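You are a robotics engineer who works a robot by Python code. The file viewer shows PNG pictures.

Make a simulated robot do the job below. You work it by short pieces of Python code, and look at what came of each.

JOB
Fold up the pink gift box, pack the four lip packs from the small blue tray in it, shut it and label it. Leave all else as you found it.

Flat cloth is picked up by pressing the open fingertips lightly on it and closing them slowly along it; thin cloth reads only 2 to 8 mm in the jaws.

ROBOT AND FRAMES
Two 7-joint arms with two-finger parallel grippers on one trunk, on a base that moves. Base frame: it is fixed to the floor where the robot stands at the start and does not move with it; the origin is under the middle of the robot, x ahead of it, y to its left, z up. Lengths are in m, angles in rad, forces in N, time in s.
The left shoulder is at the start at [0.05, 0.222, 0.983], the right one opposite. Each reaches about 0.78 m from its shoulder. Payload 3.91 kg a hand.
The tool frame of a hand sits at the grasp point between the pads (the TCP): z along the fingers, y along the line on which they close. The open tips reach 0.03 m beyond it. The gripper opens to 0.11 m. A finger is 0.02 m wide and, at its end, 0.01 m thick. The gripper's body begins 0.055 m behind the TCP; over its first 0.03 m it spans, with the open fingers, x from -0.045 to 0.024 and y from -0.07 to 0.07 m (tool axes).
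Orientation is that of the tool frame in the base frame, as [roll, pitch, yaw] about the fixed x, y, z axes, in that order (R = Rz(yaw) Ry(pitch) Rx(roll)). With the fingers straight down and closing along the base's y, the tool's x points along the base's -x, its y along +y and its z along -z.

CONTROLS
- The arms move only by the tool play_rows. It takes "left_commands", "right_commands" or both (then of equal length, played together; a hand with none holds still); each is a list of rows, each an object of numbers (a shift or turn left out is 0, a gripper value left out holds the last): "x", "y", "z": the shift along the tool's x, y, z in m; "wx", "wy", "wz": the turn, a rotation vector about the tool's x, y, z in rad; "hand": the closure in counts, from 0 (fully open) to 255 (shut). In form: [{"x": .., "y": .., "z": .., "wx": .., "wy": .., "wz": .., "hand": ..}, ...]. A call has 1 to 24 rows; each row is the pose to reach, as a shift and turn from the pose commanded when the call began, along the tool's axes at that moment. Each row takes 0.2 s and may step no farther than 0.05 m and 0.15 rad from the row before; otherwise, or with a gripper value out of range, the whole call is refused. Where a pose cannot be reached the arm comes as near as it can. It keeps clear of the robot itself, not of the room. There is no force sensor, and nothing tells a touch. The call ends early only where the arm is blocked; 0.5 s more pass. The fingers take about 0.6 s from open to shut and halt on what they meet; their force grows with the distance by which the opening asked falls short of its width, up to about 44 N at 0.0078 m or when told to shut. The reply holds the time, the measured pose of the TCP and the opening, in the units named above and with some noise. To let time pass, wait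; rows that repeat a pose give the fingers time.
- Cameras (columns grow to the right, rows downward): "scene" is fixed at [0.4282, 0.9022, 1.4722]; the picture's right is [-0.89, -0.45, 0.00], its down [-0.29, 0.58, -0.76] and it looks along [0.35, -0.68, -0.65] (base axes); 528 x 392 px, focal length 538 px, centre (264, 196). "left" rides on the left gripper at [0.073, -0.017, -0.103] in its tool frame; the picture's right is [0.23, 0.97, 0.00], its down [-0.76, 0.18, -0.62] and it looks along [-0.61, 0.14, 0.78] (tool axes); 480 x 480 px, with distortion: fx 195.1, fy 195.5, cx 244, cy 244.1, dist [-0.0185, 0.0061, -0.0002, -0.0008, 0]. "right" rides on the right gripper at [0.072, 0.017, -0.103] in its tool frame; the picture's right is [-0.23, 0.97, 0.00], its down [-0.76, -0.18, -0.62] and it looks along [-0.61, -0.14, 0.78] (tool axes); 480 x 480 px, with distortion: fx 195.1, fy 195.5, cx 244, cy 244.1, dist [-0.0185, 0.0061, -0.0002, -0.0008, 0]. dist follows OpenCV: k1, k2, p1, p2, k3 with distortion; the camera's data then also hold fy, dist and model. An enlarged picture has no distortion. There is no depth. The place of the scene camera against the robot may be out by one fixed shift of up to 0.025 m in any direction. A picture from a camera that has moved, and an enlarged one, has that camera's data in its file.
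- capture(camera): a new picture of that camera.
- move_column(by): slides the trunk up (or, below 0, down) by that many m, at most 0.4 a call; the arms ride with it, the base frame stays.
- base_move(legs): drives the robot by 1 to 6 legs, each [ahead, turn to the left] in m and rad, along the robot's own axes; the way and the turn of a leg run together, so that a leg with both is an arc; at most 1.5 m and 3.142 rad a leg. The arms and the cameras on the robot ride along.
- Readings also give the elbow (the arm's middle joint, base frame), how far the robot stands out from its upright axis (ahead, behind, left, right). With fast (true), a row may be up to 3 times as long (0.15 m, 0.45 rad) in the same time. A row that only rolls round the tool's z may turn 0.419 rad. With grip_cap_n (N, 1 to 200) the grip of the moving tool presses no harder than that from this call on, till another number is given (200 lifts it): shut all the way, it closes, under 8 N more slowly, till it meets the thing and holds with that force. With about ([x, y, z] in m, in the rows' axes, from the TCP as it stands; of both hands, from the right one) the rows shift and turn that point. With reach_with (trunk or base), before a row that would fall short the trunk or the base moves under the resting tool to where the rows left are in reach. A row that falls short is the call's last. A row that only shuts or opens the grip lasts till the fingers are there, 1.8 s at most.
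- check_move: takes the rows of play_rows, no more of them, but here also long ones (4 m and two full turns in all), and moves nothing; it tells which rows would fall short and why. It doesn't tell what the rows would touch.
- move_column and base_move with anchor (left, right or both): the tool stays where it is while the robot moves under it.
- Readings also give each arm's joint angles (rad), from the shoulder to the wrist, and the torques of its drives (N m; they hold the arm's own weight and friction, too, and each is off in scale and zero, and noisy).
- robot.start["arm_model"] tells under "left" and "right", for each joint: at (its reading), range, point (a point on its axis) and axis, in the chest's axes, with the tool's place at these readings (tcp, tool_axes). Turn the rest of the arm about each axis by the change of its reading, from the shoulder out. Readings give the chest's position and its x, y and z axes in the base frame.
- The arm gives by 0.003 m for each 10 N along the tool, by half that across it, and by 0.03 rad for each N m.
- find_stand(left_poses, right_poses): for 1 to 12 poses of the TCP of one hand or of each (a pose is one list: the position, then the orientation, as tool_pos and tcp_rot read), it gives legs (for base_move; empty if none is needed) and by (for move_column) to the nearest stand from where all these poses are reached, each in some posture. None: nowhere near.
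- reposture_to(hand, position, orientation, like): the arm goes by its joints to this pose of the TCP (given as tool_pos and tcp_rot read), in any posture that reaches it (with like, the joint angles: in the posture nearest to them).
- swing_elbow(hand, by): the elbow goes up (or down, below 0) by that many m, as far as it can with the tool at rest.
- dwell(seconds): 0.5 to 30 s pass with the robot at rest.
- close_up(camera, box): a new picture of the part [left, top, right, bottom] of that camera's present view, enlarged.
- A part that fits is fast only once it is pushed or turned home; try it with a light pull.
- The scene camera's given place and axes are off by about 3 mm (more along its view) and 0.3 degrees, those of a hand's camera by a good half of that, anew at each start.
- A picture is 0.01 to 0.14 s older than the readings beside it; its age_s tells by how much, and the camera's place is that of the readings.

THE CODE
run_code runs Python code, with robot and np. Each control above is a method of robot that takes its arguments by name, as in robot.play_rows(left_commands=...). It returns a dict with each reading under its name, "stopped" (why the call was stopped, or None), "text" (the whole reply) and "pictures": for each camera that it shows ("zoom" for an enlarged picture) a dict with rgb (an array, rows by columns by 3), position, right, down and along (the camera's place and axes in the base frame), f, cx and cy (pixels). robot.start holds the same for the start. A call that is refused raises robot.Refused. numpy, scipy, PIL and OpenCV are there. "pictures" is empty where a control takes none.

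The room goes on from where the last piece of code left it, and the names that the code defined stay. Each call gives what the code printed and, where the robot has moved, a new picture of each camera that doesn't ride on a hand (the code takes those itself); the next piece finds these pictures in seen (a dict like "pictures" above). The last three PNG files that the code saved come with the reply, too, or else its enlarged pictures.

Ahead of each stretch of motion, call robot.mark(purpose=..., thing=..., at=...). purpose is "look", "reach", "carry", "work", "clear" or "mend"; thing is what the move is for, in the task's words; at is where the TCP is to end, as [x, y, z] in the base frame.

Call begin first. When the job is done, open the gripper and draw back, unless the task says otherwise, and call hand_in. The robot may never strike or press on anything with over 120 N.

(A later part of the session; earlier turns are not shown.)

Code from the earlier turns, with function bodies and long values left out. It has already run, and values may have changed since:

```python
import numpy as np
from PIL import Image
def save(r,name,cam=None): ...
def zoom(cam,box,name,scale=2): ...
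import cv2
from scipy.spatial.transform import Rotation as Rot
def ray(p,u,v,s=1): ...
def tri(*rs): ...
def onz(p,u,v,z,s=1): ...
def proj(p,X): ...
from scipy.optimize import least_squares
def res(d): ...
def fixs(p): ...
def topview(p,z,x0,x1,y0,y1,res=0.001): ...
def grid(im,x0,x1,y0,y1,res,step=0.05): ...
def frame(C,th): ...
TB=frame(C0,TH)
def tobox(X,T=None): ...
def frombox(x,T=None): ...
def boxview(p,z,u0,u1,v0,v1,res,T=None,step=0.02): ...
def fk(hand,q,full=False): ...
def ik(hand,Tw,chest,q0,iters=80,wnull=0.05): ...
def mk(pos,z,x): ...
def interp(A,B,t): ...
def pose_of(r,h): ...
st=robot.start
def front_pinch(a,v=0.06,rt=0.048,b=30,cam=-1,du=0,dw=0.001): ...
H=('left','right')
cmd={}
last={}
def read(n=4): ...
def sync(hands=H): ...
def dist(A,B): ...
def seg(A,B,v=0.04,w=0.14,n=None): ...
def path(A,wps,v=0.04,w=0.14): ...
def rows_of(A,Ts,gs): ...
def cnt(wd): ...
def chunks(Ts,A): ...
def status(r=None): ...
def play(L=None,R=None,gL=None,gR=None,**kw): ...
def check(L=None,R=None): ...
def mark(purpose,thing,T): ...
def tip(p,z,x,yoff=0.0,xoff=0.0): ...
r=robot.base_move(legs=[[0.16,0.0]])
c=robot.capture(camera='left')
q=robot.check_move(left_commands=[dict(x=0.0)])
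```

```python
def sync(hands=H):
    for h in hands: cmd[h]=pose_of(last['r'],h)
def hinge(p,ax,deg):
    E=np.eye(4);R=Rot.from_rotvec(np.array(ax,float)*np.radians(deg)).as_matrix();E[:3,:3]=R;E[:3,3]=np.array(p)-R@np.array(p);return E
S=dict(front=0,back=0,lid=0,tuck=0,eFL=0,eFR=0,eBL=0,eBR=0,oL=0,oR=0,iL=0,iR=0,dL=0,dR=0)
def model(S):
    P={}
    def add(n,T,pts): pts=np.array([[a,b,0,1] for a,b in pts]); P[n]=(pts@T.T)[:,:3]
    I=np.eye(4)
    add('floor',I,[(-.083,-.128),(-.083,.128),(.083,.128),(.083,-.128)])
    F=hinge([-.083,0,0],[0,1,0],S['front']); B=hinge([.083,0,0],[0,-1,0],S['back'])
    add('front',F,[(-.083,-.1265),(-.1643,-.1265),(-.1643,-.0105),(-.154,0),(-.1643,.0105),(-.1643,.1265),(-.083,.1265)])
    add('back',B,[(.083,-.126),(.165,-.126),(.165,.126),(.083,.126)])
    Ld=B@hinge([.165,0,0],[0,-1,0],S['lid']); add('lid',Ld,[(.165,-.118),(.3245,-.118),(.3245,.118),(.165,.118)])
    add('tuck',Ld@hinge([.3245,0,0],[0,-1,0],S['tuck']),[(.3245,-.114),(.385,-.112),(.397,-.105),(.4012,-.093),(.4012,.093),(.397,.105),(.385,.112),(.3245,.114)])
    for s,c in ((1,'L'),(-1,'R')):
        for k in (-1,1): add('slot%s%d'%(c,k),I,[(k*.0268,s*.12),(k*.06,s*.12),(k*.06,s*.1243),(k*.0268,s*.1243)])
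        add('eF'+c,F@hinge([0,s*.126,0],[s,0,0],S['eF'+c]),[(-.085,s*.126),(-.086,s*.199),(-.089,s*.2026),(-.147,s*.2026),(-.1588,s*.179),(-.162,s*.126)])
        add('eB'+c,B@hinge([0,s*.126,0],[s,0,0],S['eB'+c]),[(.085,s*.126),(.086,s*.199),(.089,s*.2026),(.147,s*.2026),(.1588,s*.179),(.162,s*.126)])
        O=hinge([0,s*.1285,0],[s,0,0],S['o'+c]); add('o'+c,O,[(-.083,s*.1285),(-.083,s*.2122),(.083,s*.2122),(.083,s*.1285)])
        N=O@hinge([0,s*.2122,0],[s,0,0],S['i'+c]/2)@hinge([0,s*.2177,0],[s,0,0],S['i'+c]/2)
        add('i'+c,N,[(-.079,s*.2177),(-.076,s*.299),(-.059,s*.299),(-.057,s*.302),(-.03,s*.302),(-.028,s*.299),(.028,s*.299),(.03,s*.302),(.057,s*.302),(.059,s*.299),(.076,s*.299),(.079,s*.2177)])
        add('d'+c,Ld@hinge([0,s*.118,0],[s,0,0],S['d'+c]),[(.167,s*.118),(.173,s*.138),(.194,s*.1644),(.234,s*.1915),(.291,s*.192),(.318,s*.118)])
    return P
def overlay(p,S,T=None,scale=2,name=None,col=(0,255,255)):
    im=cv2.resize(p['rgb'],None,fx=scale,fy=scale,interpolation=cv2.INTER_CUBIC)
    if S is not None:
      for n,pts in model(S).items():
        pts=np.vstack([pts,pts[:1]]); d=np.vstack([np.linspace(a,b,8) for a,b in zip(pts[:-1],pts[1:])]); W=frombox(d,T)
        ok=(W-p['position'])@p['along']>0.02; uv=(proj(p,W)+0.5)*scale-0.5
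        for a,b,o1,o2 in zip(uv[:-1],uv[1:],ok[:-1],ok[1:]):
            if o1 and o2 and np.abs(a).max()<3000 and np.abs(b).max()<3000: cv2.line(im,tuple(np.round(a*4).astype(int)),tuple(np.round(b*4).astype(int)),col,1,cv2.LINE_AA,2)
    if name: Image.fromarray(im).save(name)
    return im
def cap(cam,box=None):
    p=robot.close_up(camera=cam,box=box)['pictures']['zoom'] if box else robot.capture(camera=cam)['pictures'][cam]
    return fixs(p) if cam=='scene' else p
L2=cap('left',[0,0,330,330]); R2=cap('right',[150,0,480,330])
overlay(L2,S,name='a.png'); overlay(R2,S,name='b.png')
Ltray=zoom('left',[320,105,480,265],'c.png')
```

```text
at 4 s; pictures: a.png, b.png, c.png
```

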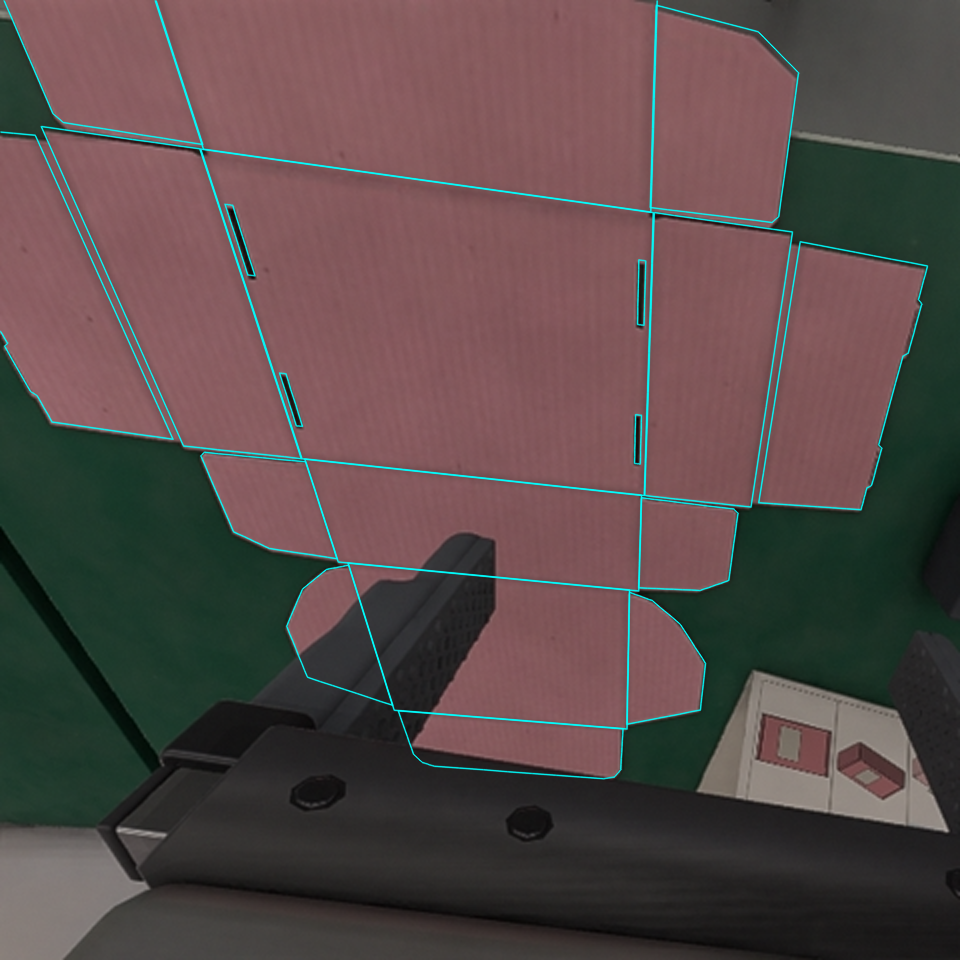

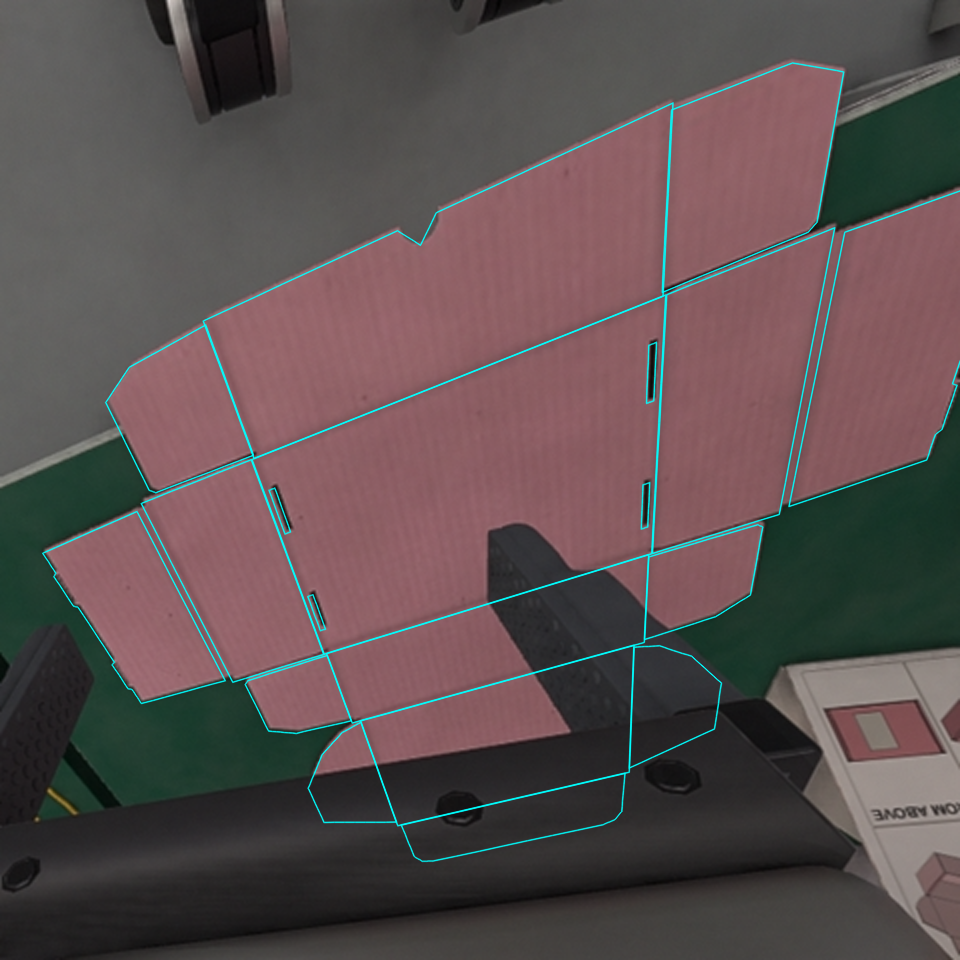

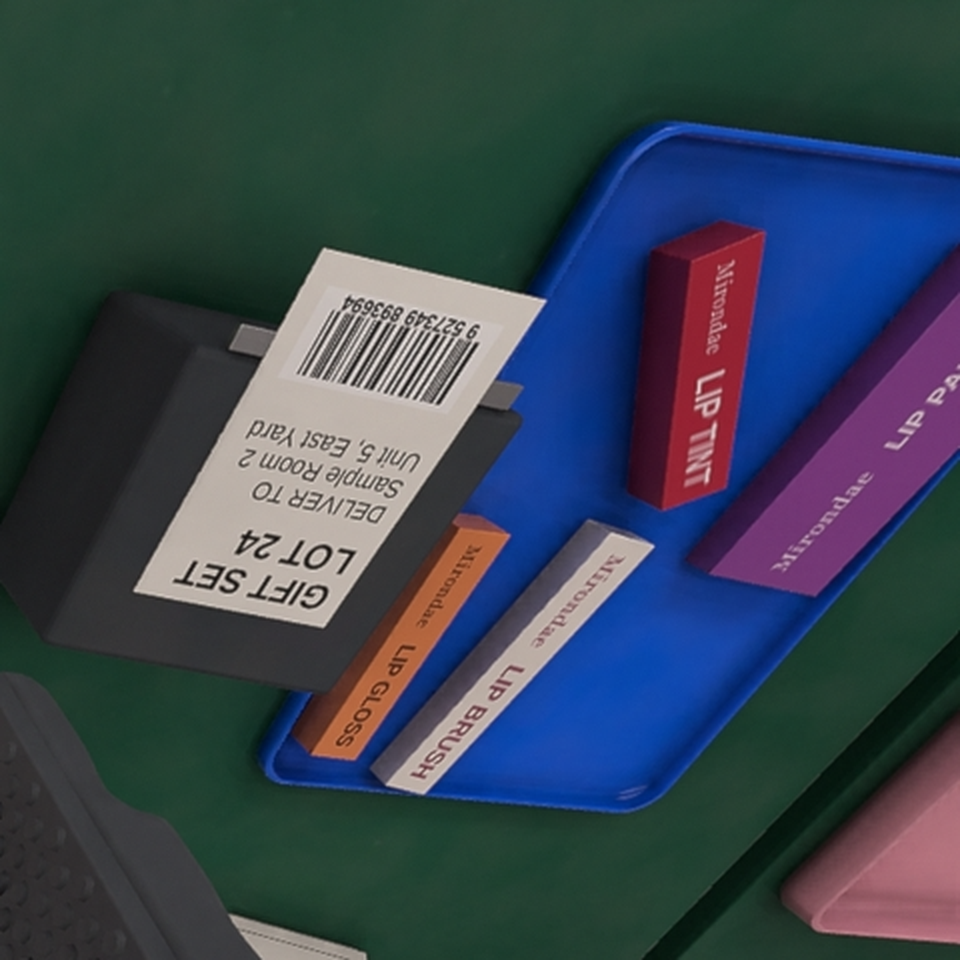

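```python
def dirs(p,b,s=1):
    p=np.radians(p);b=np.radians(b)
    return np.array([np.cos(p)*np.cos(b),-s*np.sin(b),-np.sin(p)*np.cos(b)])
def Lfront(r,a,p,op=0.08,v=0.07,b=12):
    a=np.radians(a)
    return tip([-0.083-r*np.cos(a),v,r*np.sin(a)],dirs(p,b),[0,-1,0],yoff=op/2)
def chest():
    T=np.eye(4);T[:3,:3]=np.array(last['r']['chest axes']).T;T[:3,3]=last['r']['chest position'];return T
def sim(h,Ts,q=None,every=3):
    q=np.array(last['r'][h+'_joint angles']) if q is None else q
    for i,T in enumerate(Ts):
        q,err,P=ik(h,T,chest(),q,25)
        if i%every==0 or i==len(Ts)-1 or err[0]>0.002: print(h,i,np.round(q,2),np.round(err,3),'elbow',np.round(P[3],2))
    return q
Rh=lambda w: tip([-0.005,-0.11,w],[0,0,-1],[-1,0,0])
PR=path(cmd['right'],[Rh(0.04),(Rh(0.006),0.02)],v=0.035)
A0=tip([-0.20,0.07,0.05],dirs(56,12),[0,-1,0],yoff=0.04); A1=tip([-0.162,0.07,-0.018],dirs(56,12),[0,-1,0],yoff=0.04)
PL=path(cmd['left'],[A0,(A1,0.02)],v=0.035)
print(len(PL),len(PR))
arc=[Lfront(0.070,-12,56),Lfront(0.066,5,56),Lfront(0.06,25,58),Lfront(0.056,45,64),Lfront(0.055,65,76),Lfront(0.055,85,88),Lfront(0.055,105,95),Lfront(0.055,120,100)]
q=sim('left',PL); sim('left',path(A1,arc),q); sim('right',PR)
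check(PL+path(A1,arc),PR)
```

```text
17 10
left 0 [ 1.98  0.62 -1.52  1.59 -1.22  1.79 -1.99] [0. 0.] elbow [0.44 0.38 1.21]
left 3 [ 2.01  0.74 -1.66  1.97 -1.28  1.44 -1.43] [0. 0.] elbow [0.42 0.41 1.21]
left 6 [ 1.97  0.76 -1.76  2.28 -1.58  1.22 -0.74] [0. 0.] elbow [0.42 0.41 1.2 ]
left 9 [ 1.83  0.59 -1.85  2.49 -2.06  1.29  0.1 ] [0. 0.] elbow [0.46 0.37 1.17]
left 10 [ 1.75  0.5  -1.87  2.5  -2.21  1.39  0.36] [0.008 0.024] elbow [0.48 0.35 1.15]
left 11 [ 1.68  0.38 -1.93  2.5  -2.34  1.51  0.62] [0.011 0.033] elbow [0.49 0.32 1.13]
left 12 [ 1.62  0.24 -2.    2.5  -2.43  1.62  0.86] [0.005 0.016] elbow [0.5  0.28 1.12]
left 15 [ 1.57  0.27 -2.16  2.38 -2.6   1.47  0.83] [0. 0.] elbow [0.5  0.29 1.1 ]
left 16 [ 1.52  0.29 -2.18  2.33 -2.65  1.44  0.81] [0. 0.] elbow [0.5  0.29 1.09]
left 0 [ 1.52  0.33 -2.15  2.32 -2.64  1.41  0.76] [0. 0.] elbow [0.5  0.3  1.09]
left 3 [ 1.64  0.48 -1.95  2.27 -2.27  1.26  0.48] [0. 0.] elbow [0.48 0.34 1.12]
left 6 [ 1.63  0.54 -1.84  1.99 -1.77  1.13  0.03] [0. 0.] elbow [0.47 0.36 1.12]
left 9 [ 1.53  0.46 -1.77  1.52 -1.34  1.23 -0.42] [0. 0.] elbow [0.49 0.34 1.1 ]
right 0 [ 1.7   0.67 -1.28  1.89 -1.35  1.89 -1.88] [0. 0.] elbow [ 0.45 -0.39  1.15]
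right 3 [ 1.7   0.66 -1.58  1.82 -1.46  1.61 -2.05] [0. 0.] elbow [ 0.46 -0.39  1.14]
right 6 [ 1.59  0.58 -1.72  1.64 -1.57  1.43 -2.19] [0. 0.] elbow [ 0.47 -0.37  1.11]
right 9 [ 1.48  0.53 -1.78  1.52 -1.64  1.32 -2.25] [0. 0.] elbow [ 0.48 -0.35  1.08]
left hand would fall short: row 10, 11, 12 (row 10: joint 4 at its end (1 is at the shoulder); short by 0.007 m and 0.035 rad; another posture of the arm reaches the last pose; with reach_with the robot looks for a place from which the rows are in reach)
at 4 s; pictures: scene
```

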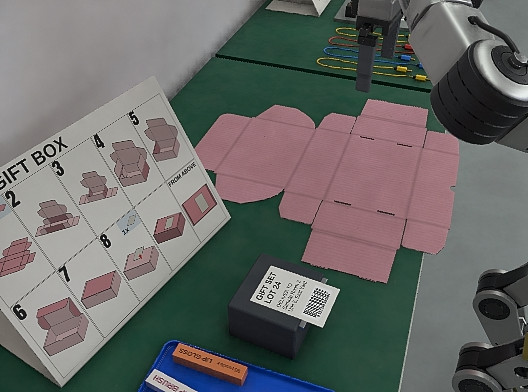

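```python
A0=tip([-0.19,0.065,0.035],dirs(70,10),[0,-1,0],yoff=0.04); A1=tip([-0.165,0.065,-0.018],dirs(58,10),[0,-1,0],yoff=0.04)
A05=tip([-0.18,0.065,-0.005],dirs(62,10),[0,-1,0],yoff=0.04)
PL=path(cmd['left'],[A0,(A05,0.025),(A1,0.012)],v=0.035)
PR=path(cmd['right'],[Rh(0.04),(Rh(0.006),0.015)],v=0.03)
c=check(PL,PR)
if 'every row' in c['text']:
    mark('reach','pink gift box front wall',A1)
    play(PL,PR,gL={2:0.08}); status()
    overlay(cap('left'),S,name='a.png'); overlay(cap('right'),S,name='b.png'); overlay(cap('scene',[300,80,528,290]),S,name='c.png')
```

```text
every row is in reach
left tcp(box) [-0.1471  0.0711  0.0281] err mm [-0.3  0.9 -0.2] rot err 0.004 grip 0.0799 q [ 1.42  0.32 -2.05  2.3  -2.59  1.5   0.69] elbow [0.4944, 0.2988, 1.0597]
right tcp(box) [-0.0048 -0.1099  0.0347] err mm [ 0.2  0.1 -1.3] rot err 0.003 grip 0.1098 q [ 1.37  0.54 -1.62  1.52 -1.74  1.41 -2.26] elbow [0.4702, -0.3602, 1.0525]
t 7.8 chest [0.1603, 0.0005, 1.1091] stopped None
at 8 s; pictures: scene, a.png, b.png, c.png
```

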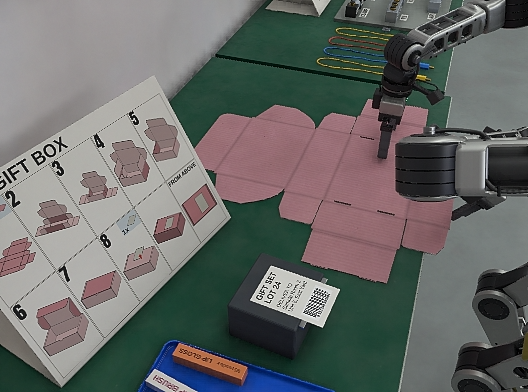

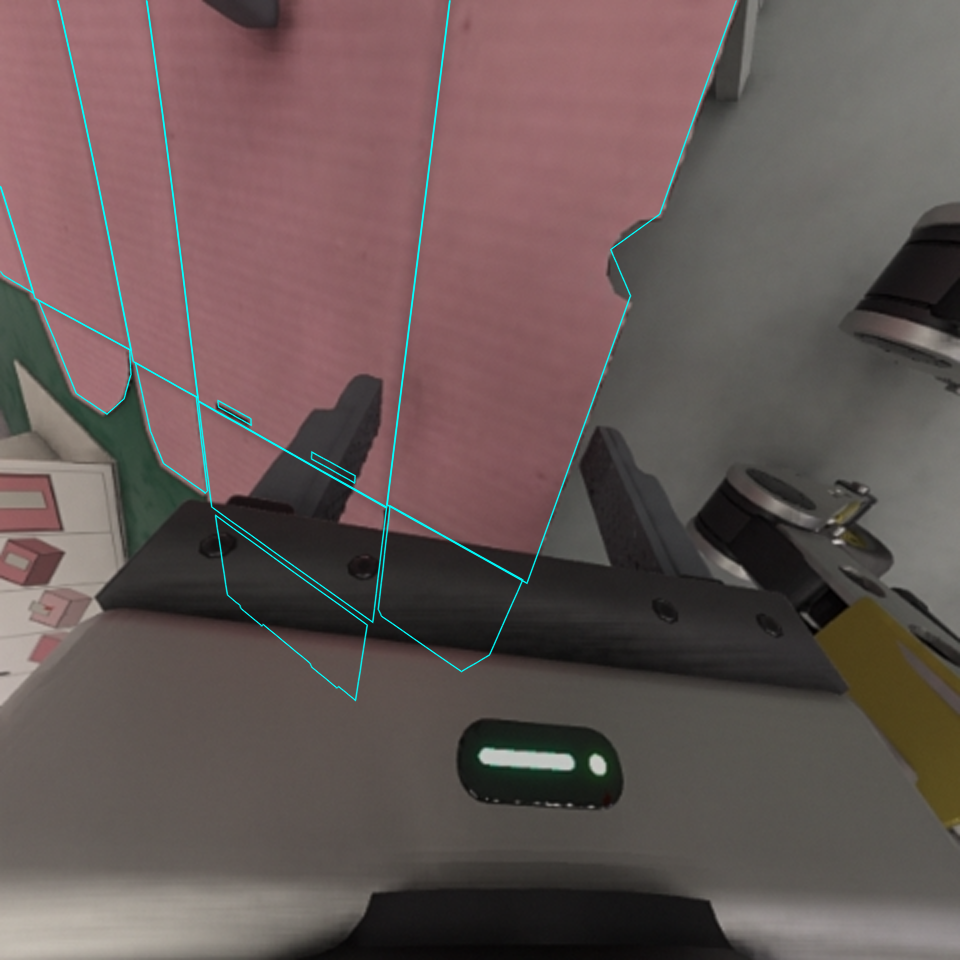

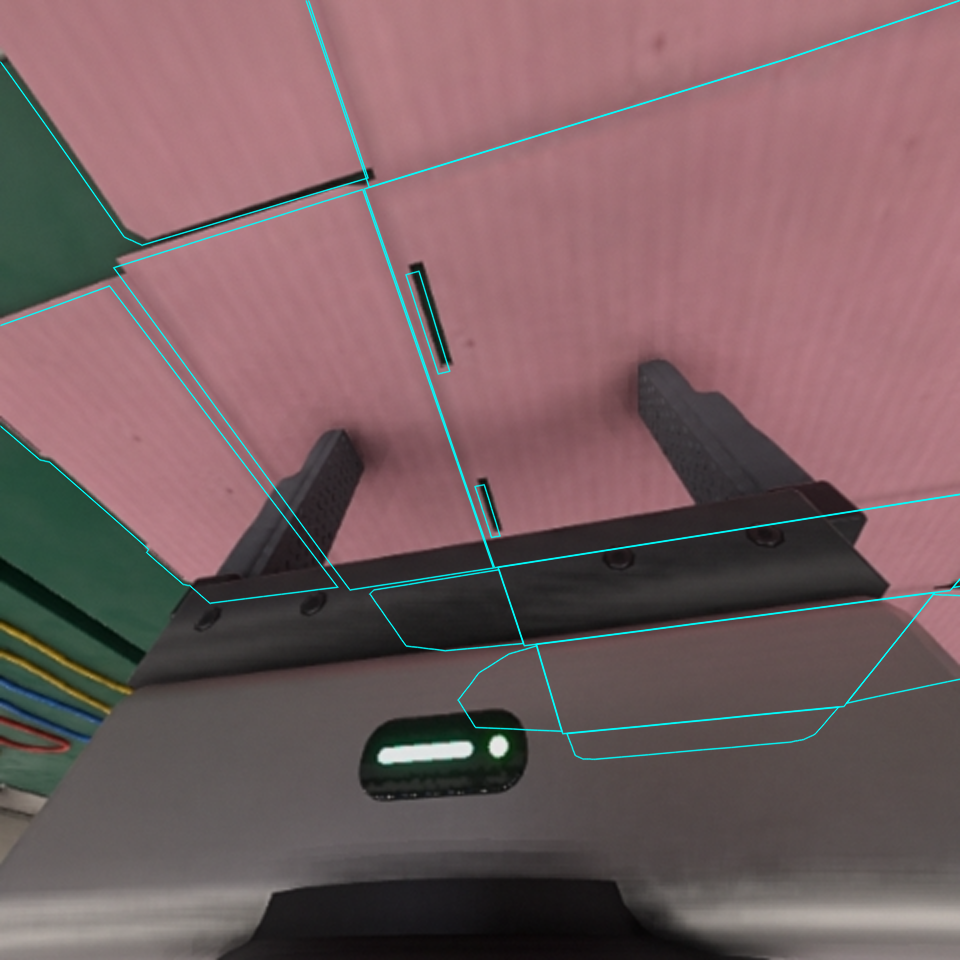

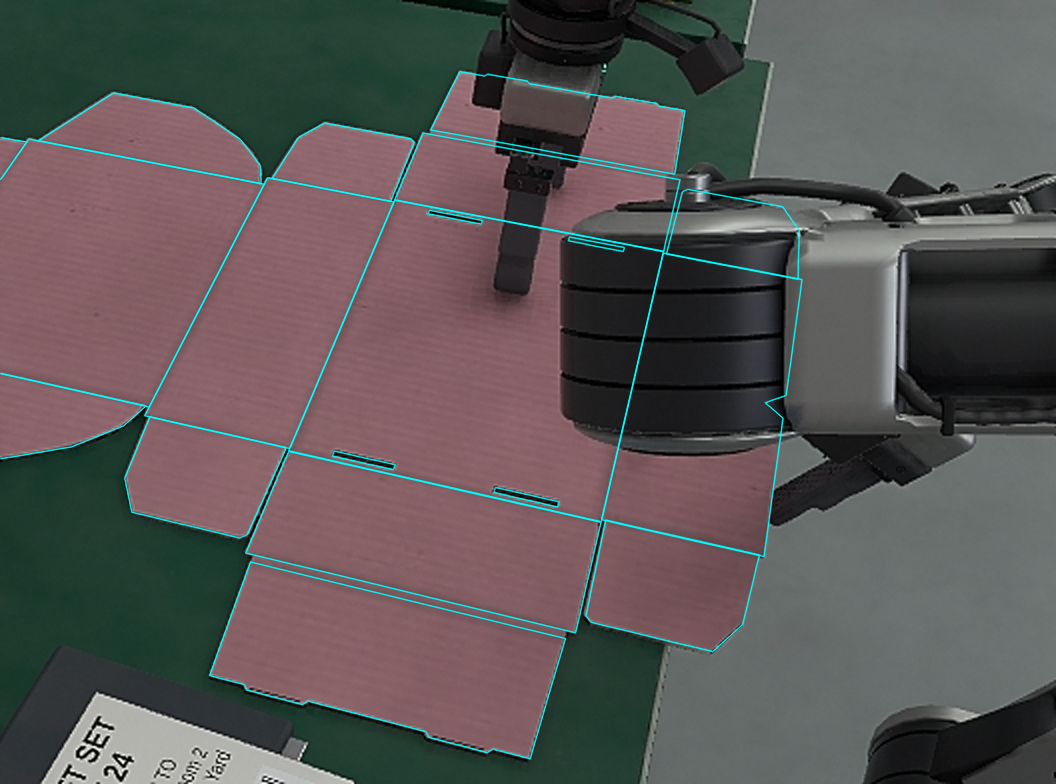

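```python
tq0=np.array(last['r']['right_joint torques'])
mark('work','pink gift box (hold the floor down)',Rh(-0.003))
play(R=path(cmd['right'],[Rh(-0.003)],v=0.005)); status(); print(tq0,last['r']['right_joint torques'])
```

```text
left tcp(box) [-0.1457  0.0703  0.0279] err mm [ 1.1  0.  -0.4] rot err 0.002 grip 0.0799 q [ 1.43  0.32 -2.05  2.3  -2.59  1.5   0.69] elbow [0.4944, 0.2988, 1.0597]
right tcp(box) [-0.0043 -0.1103  0.0295] err mm [ 0.7 -0.3  2.5] rot err 0.003 grip 0.1098 q [ 1.36  0.54 -1.62  1.52 -1.75  1.4  -2.26] elbow [0.4727, -0.3566, 1.0544]
t 8.4 chest [0.161, 0.0003, 1.1091] stopped None
[17.87  0.4   4.63  1.56 -0.01 -0.03  0.09] [13.58, -0.17, 3.22, 0.73, -0.27, -0.48, -0.03]
at 8 s; pictures: scene
```

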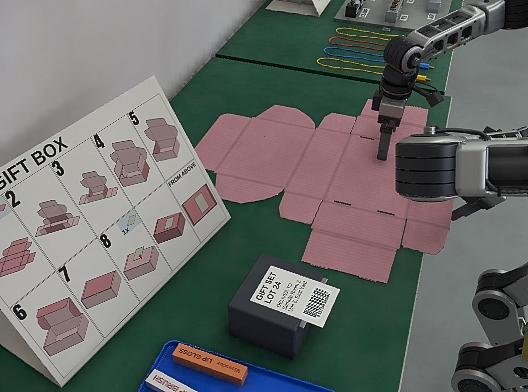

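```python
Lf=lambda r,a,p: Lfront(r,a,p,v=0.065,b=10)
arc=[Lf(0.070,-10,58),Lf(0.066,5,58),Lf(0.06,25,60),Lf(0.056,45,66),Lf(0.055,62,75),Lf(0.055,80,85),Lf(0.055,98,92),Lf(0.055,114,96)]
PL=path(cmd['left'],arc,v=0.012,w=0.12)
Lpin=lambda w=0.04,du=0.0: tip([-0.083+du,0.065,w],dirs(90,10),[0,-1,0])
mark('work','pink gift box front wall',arc[-1])
play(PL); status()
Pa=cap('left'); Pr=cap('right'); Ps=cap('scene',[300,80,528,290])
S['front']=115
overlay(Pa,S,name='a.png'); overlay(Pr,S,name='b.png'); overlay(Ps,S,name='c.png')
```

```text
left tcp(box) [-0.0192  0.0689  0.0752] err mm [-1.5 -1.4 -0.2] rot err 0.007 grip 0.0805 q [ 1.53  0.45 -1.73  1.6  -1.46  1.25 -0.32] elbow [0.4855, 0.3347, 1.0962]
right tcp(box) [-0.0035 -0.1092  0.0302] err mm [1.5 0.8 3.2] rot err 0.007 grip 0.1098 q [ 1.36  0.53 -1.62  1.51 -1.75  1.4  -2.27] elbow [0.4715, -0.3545, 1.0517]
t 12.0 chest [0.1613, 0.0004, 1.111] stopped None
at 12 s; pictures: scene, a.png, b.png, c.png
```

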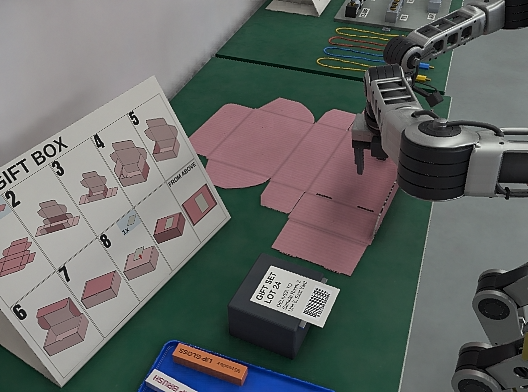

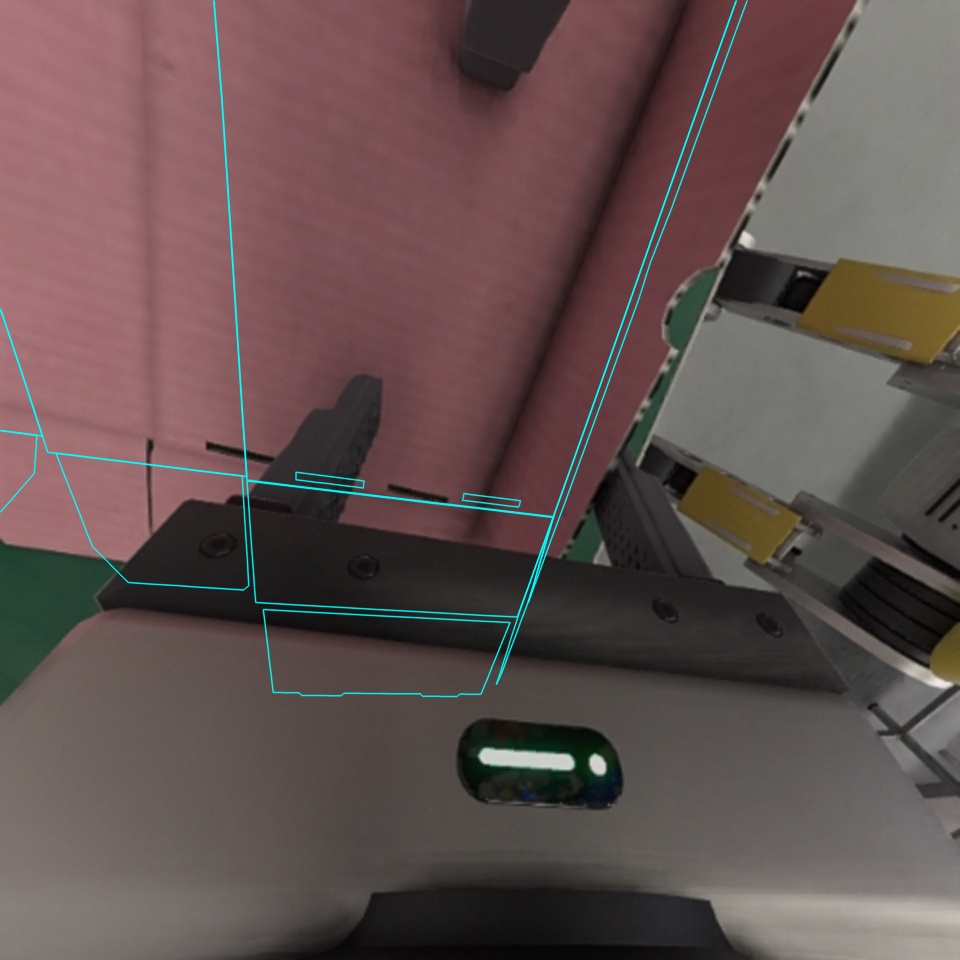

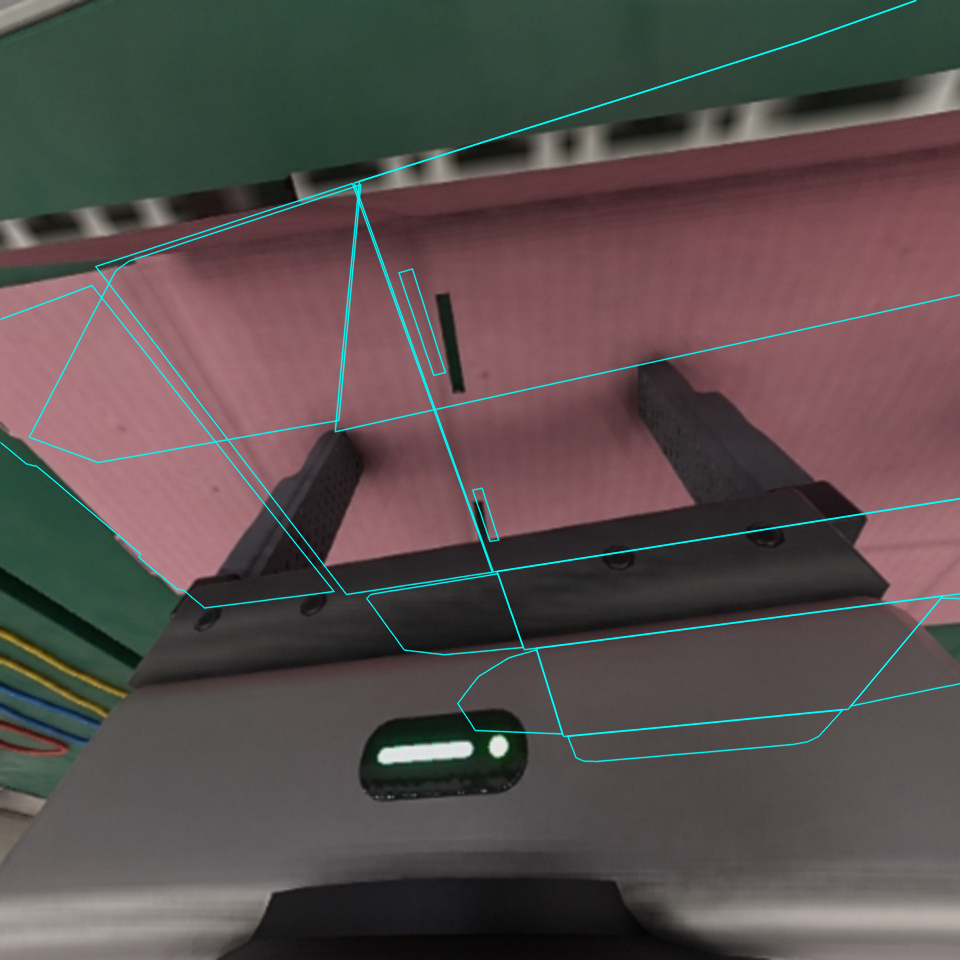

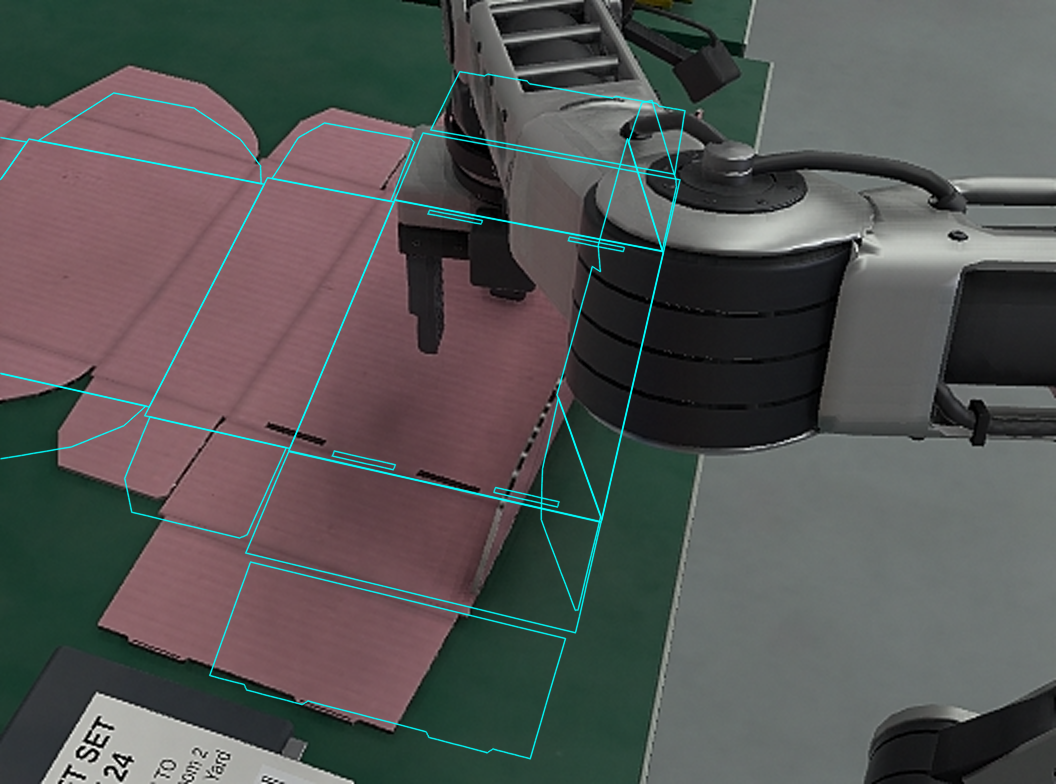

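```python
def mp(M,key):
    if callable(key): return key(M)
    n,i=key
    if isinstance(i,tuple): return M[n][list(i)].mean(0)
    return M[n][i]
def fit(obs,free,dof='xyt',verbose=True,T0=None):
    T0=TB if T0 is None else T0
    def unpack(x):
        d=dict(zip(dof,x)); D=np.eye(4); D[:3,:3]=Rot.from_euler('xyz',[d.get('r',0),d.get('p',0),d.get('t',0)]).as_matrix(); D[:3,3]=[d.get('x',0),d.get('y',0),d.get('z',0)]
        S2=dict(S); S2.update(zip(free,x[len(dof):]*57.3)); return T0@D,S2,d
    def res(x):
        T,S2,_=unpack(x); M=model(S2); out=[]
        for p,key,u,v in obs:
            o,d=ray(p,u,v,2); w=frombox(mp(M,key),T)-o; out+=list(1000*(w-d*(w@d)))
        return out
    s=least_squares(res,np.r_[np.zeros(len(dof)),[S[k]/57.3 for k in free]],loss='soft_l1')
    T,S2,d=unpack(s.x)
    if verbose:
        print({k:round(v*(57.3 if k in 'rpt' else 1000),1) for k,v in d.items()},{k:round(S2[k],1) for k in free},'res mm',np.round(np.linalg.norm(s.fun.reshape(-1,3),axis=1),1))
        print('centre',T[:3,3],'yaw',np.degrees(np.arctan2(T[1,0],T[0,0])))
    return T,S2
TB0=TB.copy()
far=(1,2); near=(0,3)
obs=[(Ps,('slotL-1',far),479,490),(Ps,('slotL-1',near),418,473),(Ps,('slotL1',near),325,442),(Ps,('slotL1',far),267,426),
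(Ps,('iL',1),394,730),(Ps,('iL',10),98,625),(Ps,('eBL',3),59,466),(Ps,('dR',4),130,66),(Ps,('dR',3),200,79),
(Pr,('slotR-1',far),443,294),(Pr,('slotR-1',near),458,391),(Pr,('front',1),293,185),
(Pa,('slotL1',far),207,446),(Pa,('slotL-1',near),388,489),(Pa,('slotL-1',far),447,499),(Pa,('front',2),722,267),(Pa,('front',4),688,356)]
S['front']=85
T,S2=fit(obs,['front'],'xyt'); T,S2=fit(obs,['front','back','oL'],'xyzrpt')
overlay(Pa,S2,T,name='a.png'); overlay(Pr,S2,T,name='b.png'); overlay(Ps,S2,T,name='c.png')
print(last['r']['left_joint torques'],last['r']['right_joint torques'])
```

```text
{'x': np.float64(24.8), 'y': np.float64(-1.6), 't': np.float64(-7.1)} {'front': np.float64(84.7)} res mm [1.2 0.4 1.2 0.2 1.  0.5 1.1 1.2 6.9 2.7 2.6 3.1 0.1 0.8 2.1 1.6 2.2]
centre [ 0.6561 -0.017   0.783 ] yaw 0.16365350734815015
{'x': np.float64(24.9), 'y': np.float64(-1.1), 'z': np.float64(-0.5), 'r': np.float64(0.2), 'p': np.float64(-0.1), 't': np.float64(-7.0)} {'front': np.float64(84.5), 'back': np.float64(0.8), 'oL': np.float64(0.2)} res mm [1.5 0.6 1.4 0.3 0.5 0.6 1.5 0.8 5.9 2.3 2.2 2.7 0.6 0.8 2.4 1.5 2.3]
centre [ 0.6562 -0.0166  0.7825] yaw 0.24580869853369894
[10.55, -0.42, 7.0, -0.14, -0.5, -0.45, 0.11] [13.68, 0.44, 3.25, 1.73, 0.26, 0.01, -0.02]
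at 12 s; pictures: a.png, b.png, c.png
```

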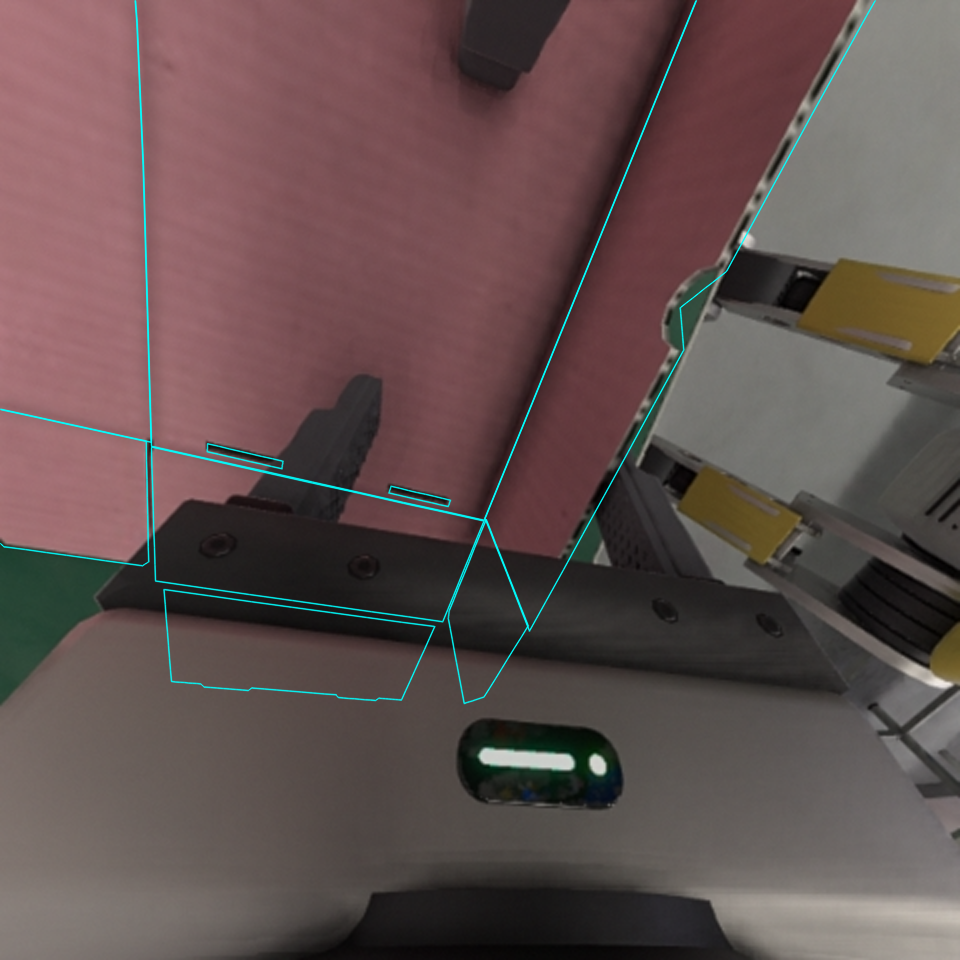

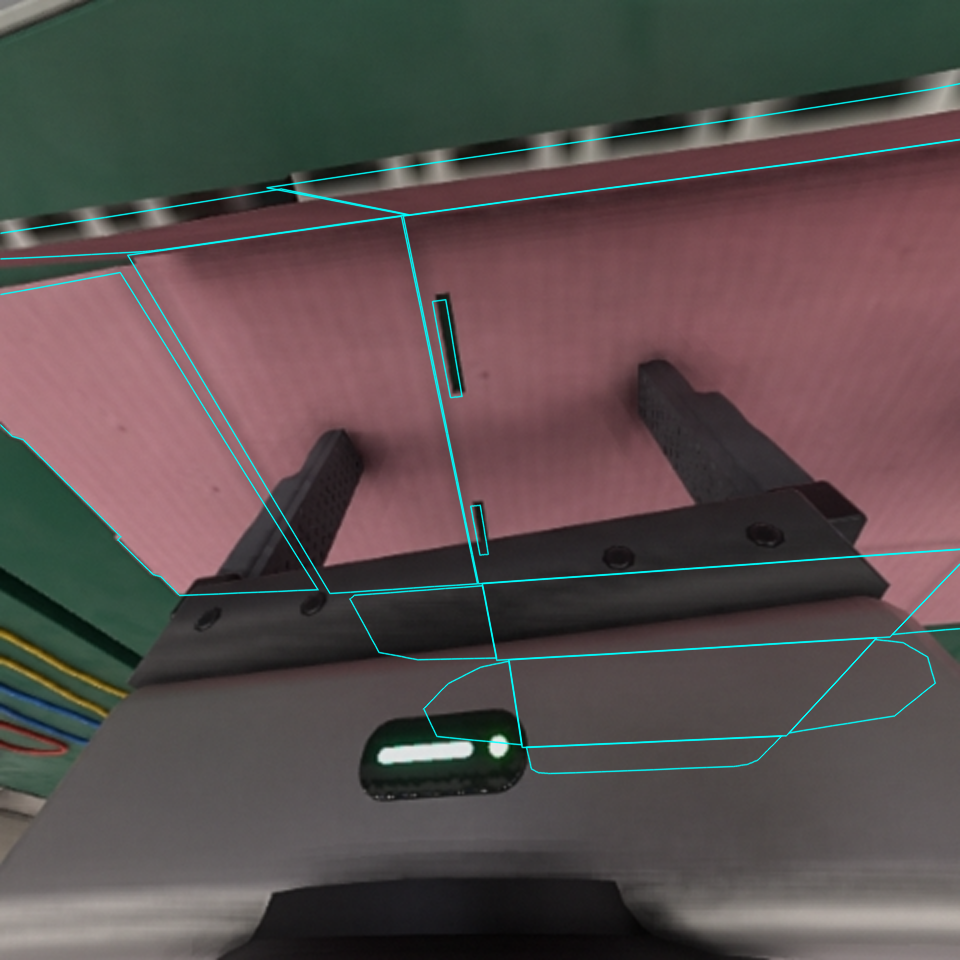

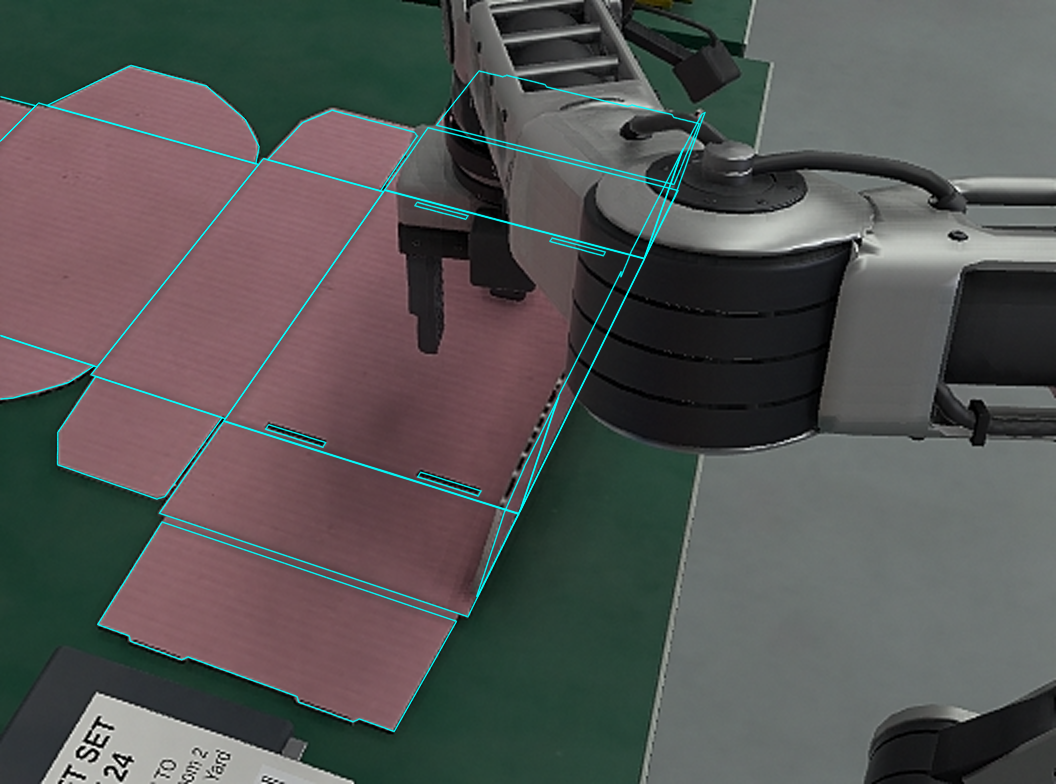

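```python
T,S2=fit(obs,['front'],'xyt',verbose=False); TB=T; S=S2
print('right tips',tobox((cmd['right']@np.array([[0,.06,.03,1],[0,-.06,.03,1]]).T).T[:,:3]),'left outer',tobox((cmd['left']@np.array([0,.04,.03,1]))[:3]))
def shifted(T,d): T=T.copy(); T[:3,3]+=d; return T
Rp=shifted(cmd['right'],[0,0,-0.005])
arc=[Lf(0.056,92,95),Lf(0.060,105,96),Lf(0.062,121,98)]
PL=[cmd['left']]+path(cmd['left'],arc,v=0.009,w=0.1); PL+=[PL[-1]]
mark('work','pink gift box front wall',arc[-1])
play(PL,[Rp]); status(); print(last['r']['left_joint torques'],last['r']['right_joint torques'])
Pa0=cap('left')
mark('reach','pink gift box front wall',Lpin(0.045))
play(path(cmd['left'],[Lpin(0.045)],v=0.02)); status(); print(last['r']['left_joint torques'])
Pa=cap('left'); Pr=cap('right'); Ps=cap('scene',[300,80,528,290])
overlay(Pa0,dict(S,front=121),name='a.png'); S['front']=90; overlay(Pa,S,name='b.png'); overlay(Pr,S,name='c.png')
```

```text
right tips [[-0.0236 -0.0517 -0.003 ]
 [-0.0089 -0.1708 -0.003 ]] left outer [-0.0929  0.0556  0.0502]
left tcp(box) [-0.0082  0.0705  0.0764] err mm [-0.9  0.3 -0.4] rot err 0.003 grip 0.0806 q [ 1.51  0.35 -1.7   1.31 -1.37  1.35 -0.64] elbow [0.4941, 0.3101, 1.0898]
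right tcp(box) [-0.0148 -0.11    0.0301] err mm [1.4 1.2 8.1] rot err 0.012 grip 0.1097 q [ 1.36  0.53 -1.62  1.51 -1.75  1.4  -2.26] elbow [0.4712, -0.3565, 1.0541]
t 13.9 chest [0.1608, 0.0005, 1.111] stopped None
[12.14, -0.51, 7.86, -0.47, -0.4, -0.6, -0.03] [9.08, -0.03, 1.49, 1.49, 0.33, -0.03, -0.09]
left tcp(box) [-0.0802  0.0712  0.0743] err mm [ 2.8  1.  -0.2] rot err 0.006 grip 0.0799 q [ 1.54  0.52 -1.77  1.8  -1.6   1.2  -0.29] elbow [0.4765, 0.3532, 1.1061]
right tcp(box) [-0.0148 -0.11    0.0301] err mm [1.4 1.2 8.1] rot err 0.01 grip 0.1097 q [ 1.34  0.53 -1.62  1.5  -1.77  1.39 -2.26] elbow [0.4723, -0.3544, 1.0594]
t 15.0 chest [0.159, 0.0012, 1.1171] stopped None
[10.02, -1.08, 7.41, 0.75, 0.16, -0.05, 0.02]
at 15 s; pictures: scene, a.png, b.png, c.png
```

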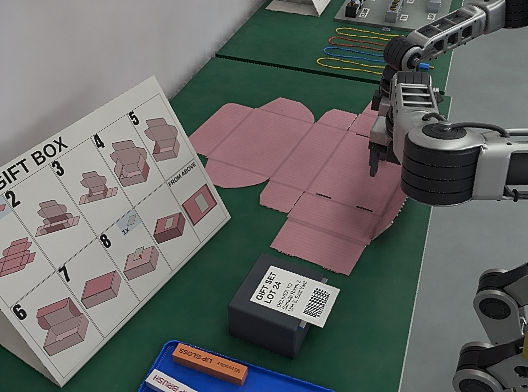

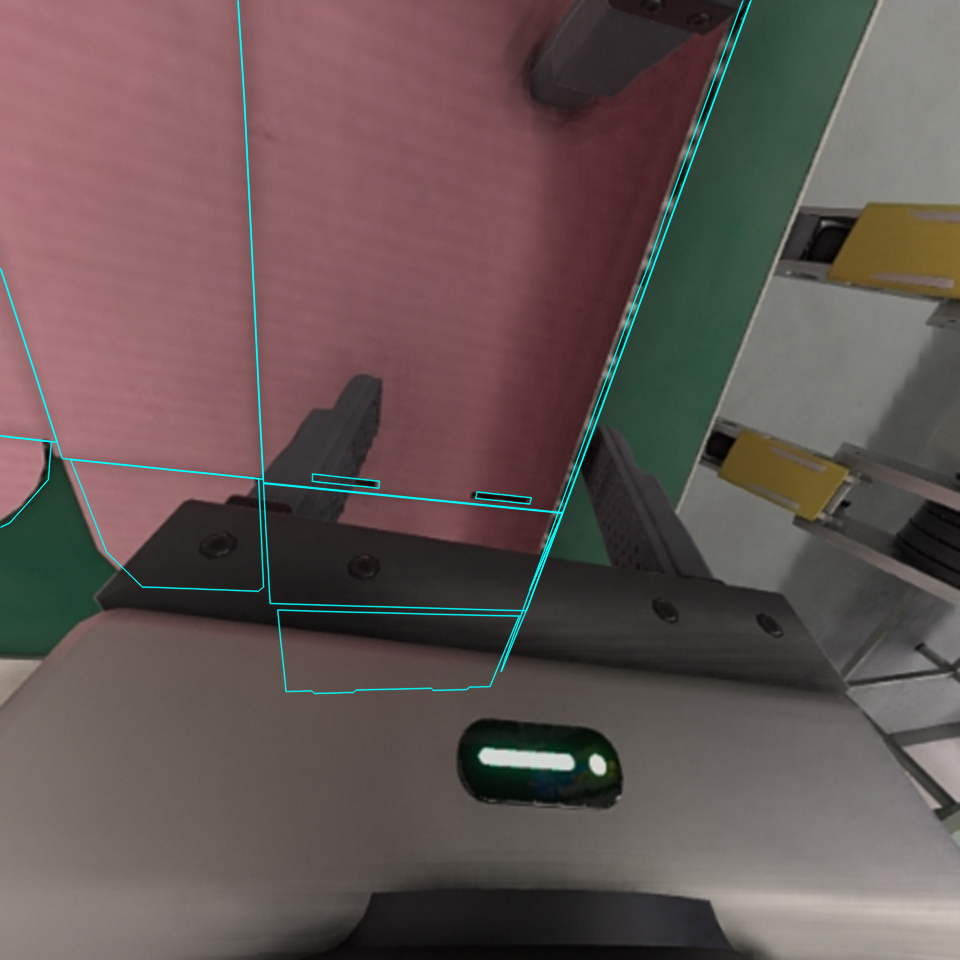

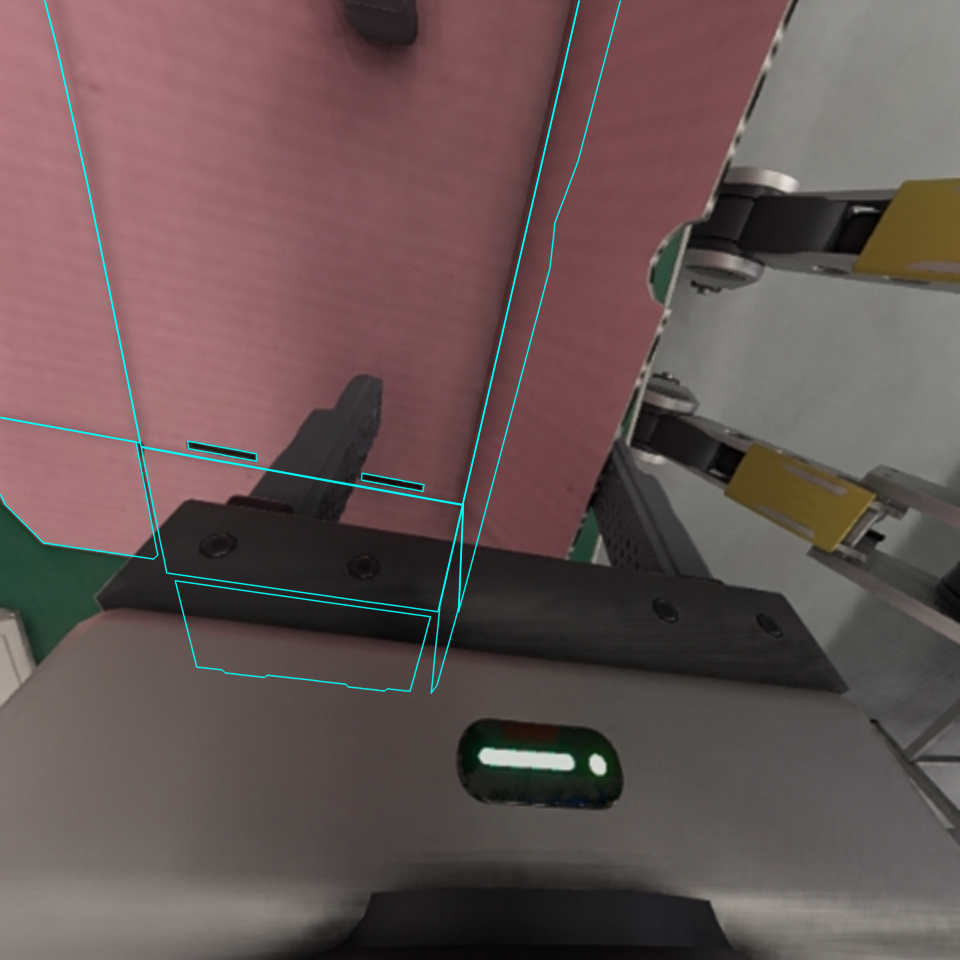

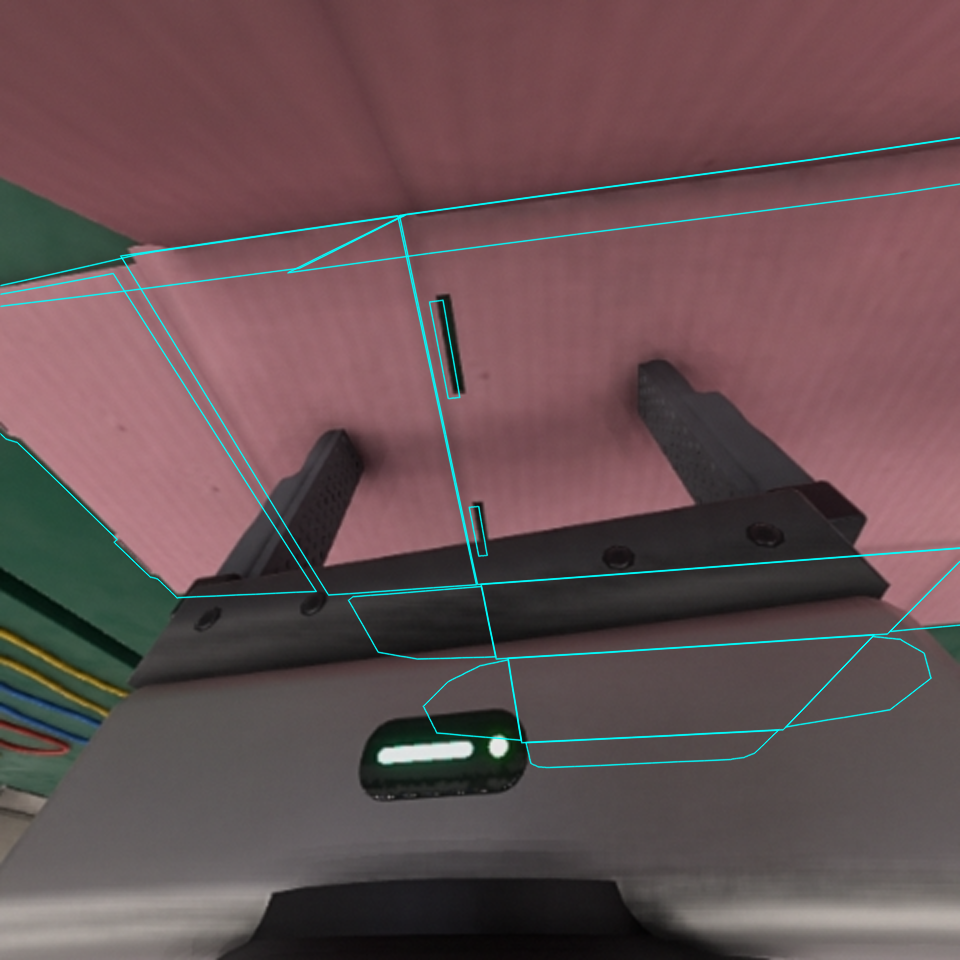

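```python
obs=[(Pa,('front',2),708,216),(Pa,('front',4),668,308)]
fit(obs,['front'],'')
obs=[(Pa0,('front',2),655,243)]
z=zoom('left',[240,160,380,300],'a.png')
print('outer pad',tobox((pose_of(last['r'],'left')@np.array([[0,.04,.03,1],[0,.04,0,1]]).T).T[:,:3]))
z=zoom('scene',[350,170,440,250],'b.png')
overlay(Pa,dict(S,front=66),name='c.png')
```

```text
{} {'front': np.float64(-13.1)} res mm [20.1  2.5]
centre [ 0.6561 -0.017   0.783 ] yaw 0.16365350734815015
outer pad [[-0.1201  0.0658  0.0446]
 [-0.1202  0.0711  0.0741]]
at 15 s; pictures: a.png, b.png, c.png
```

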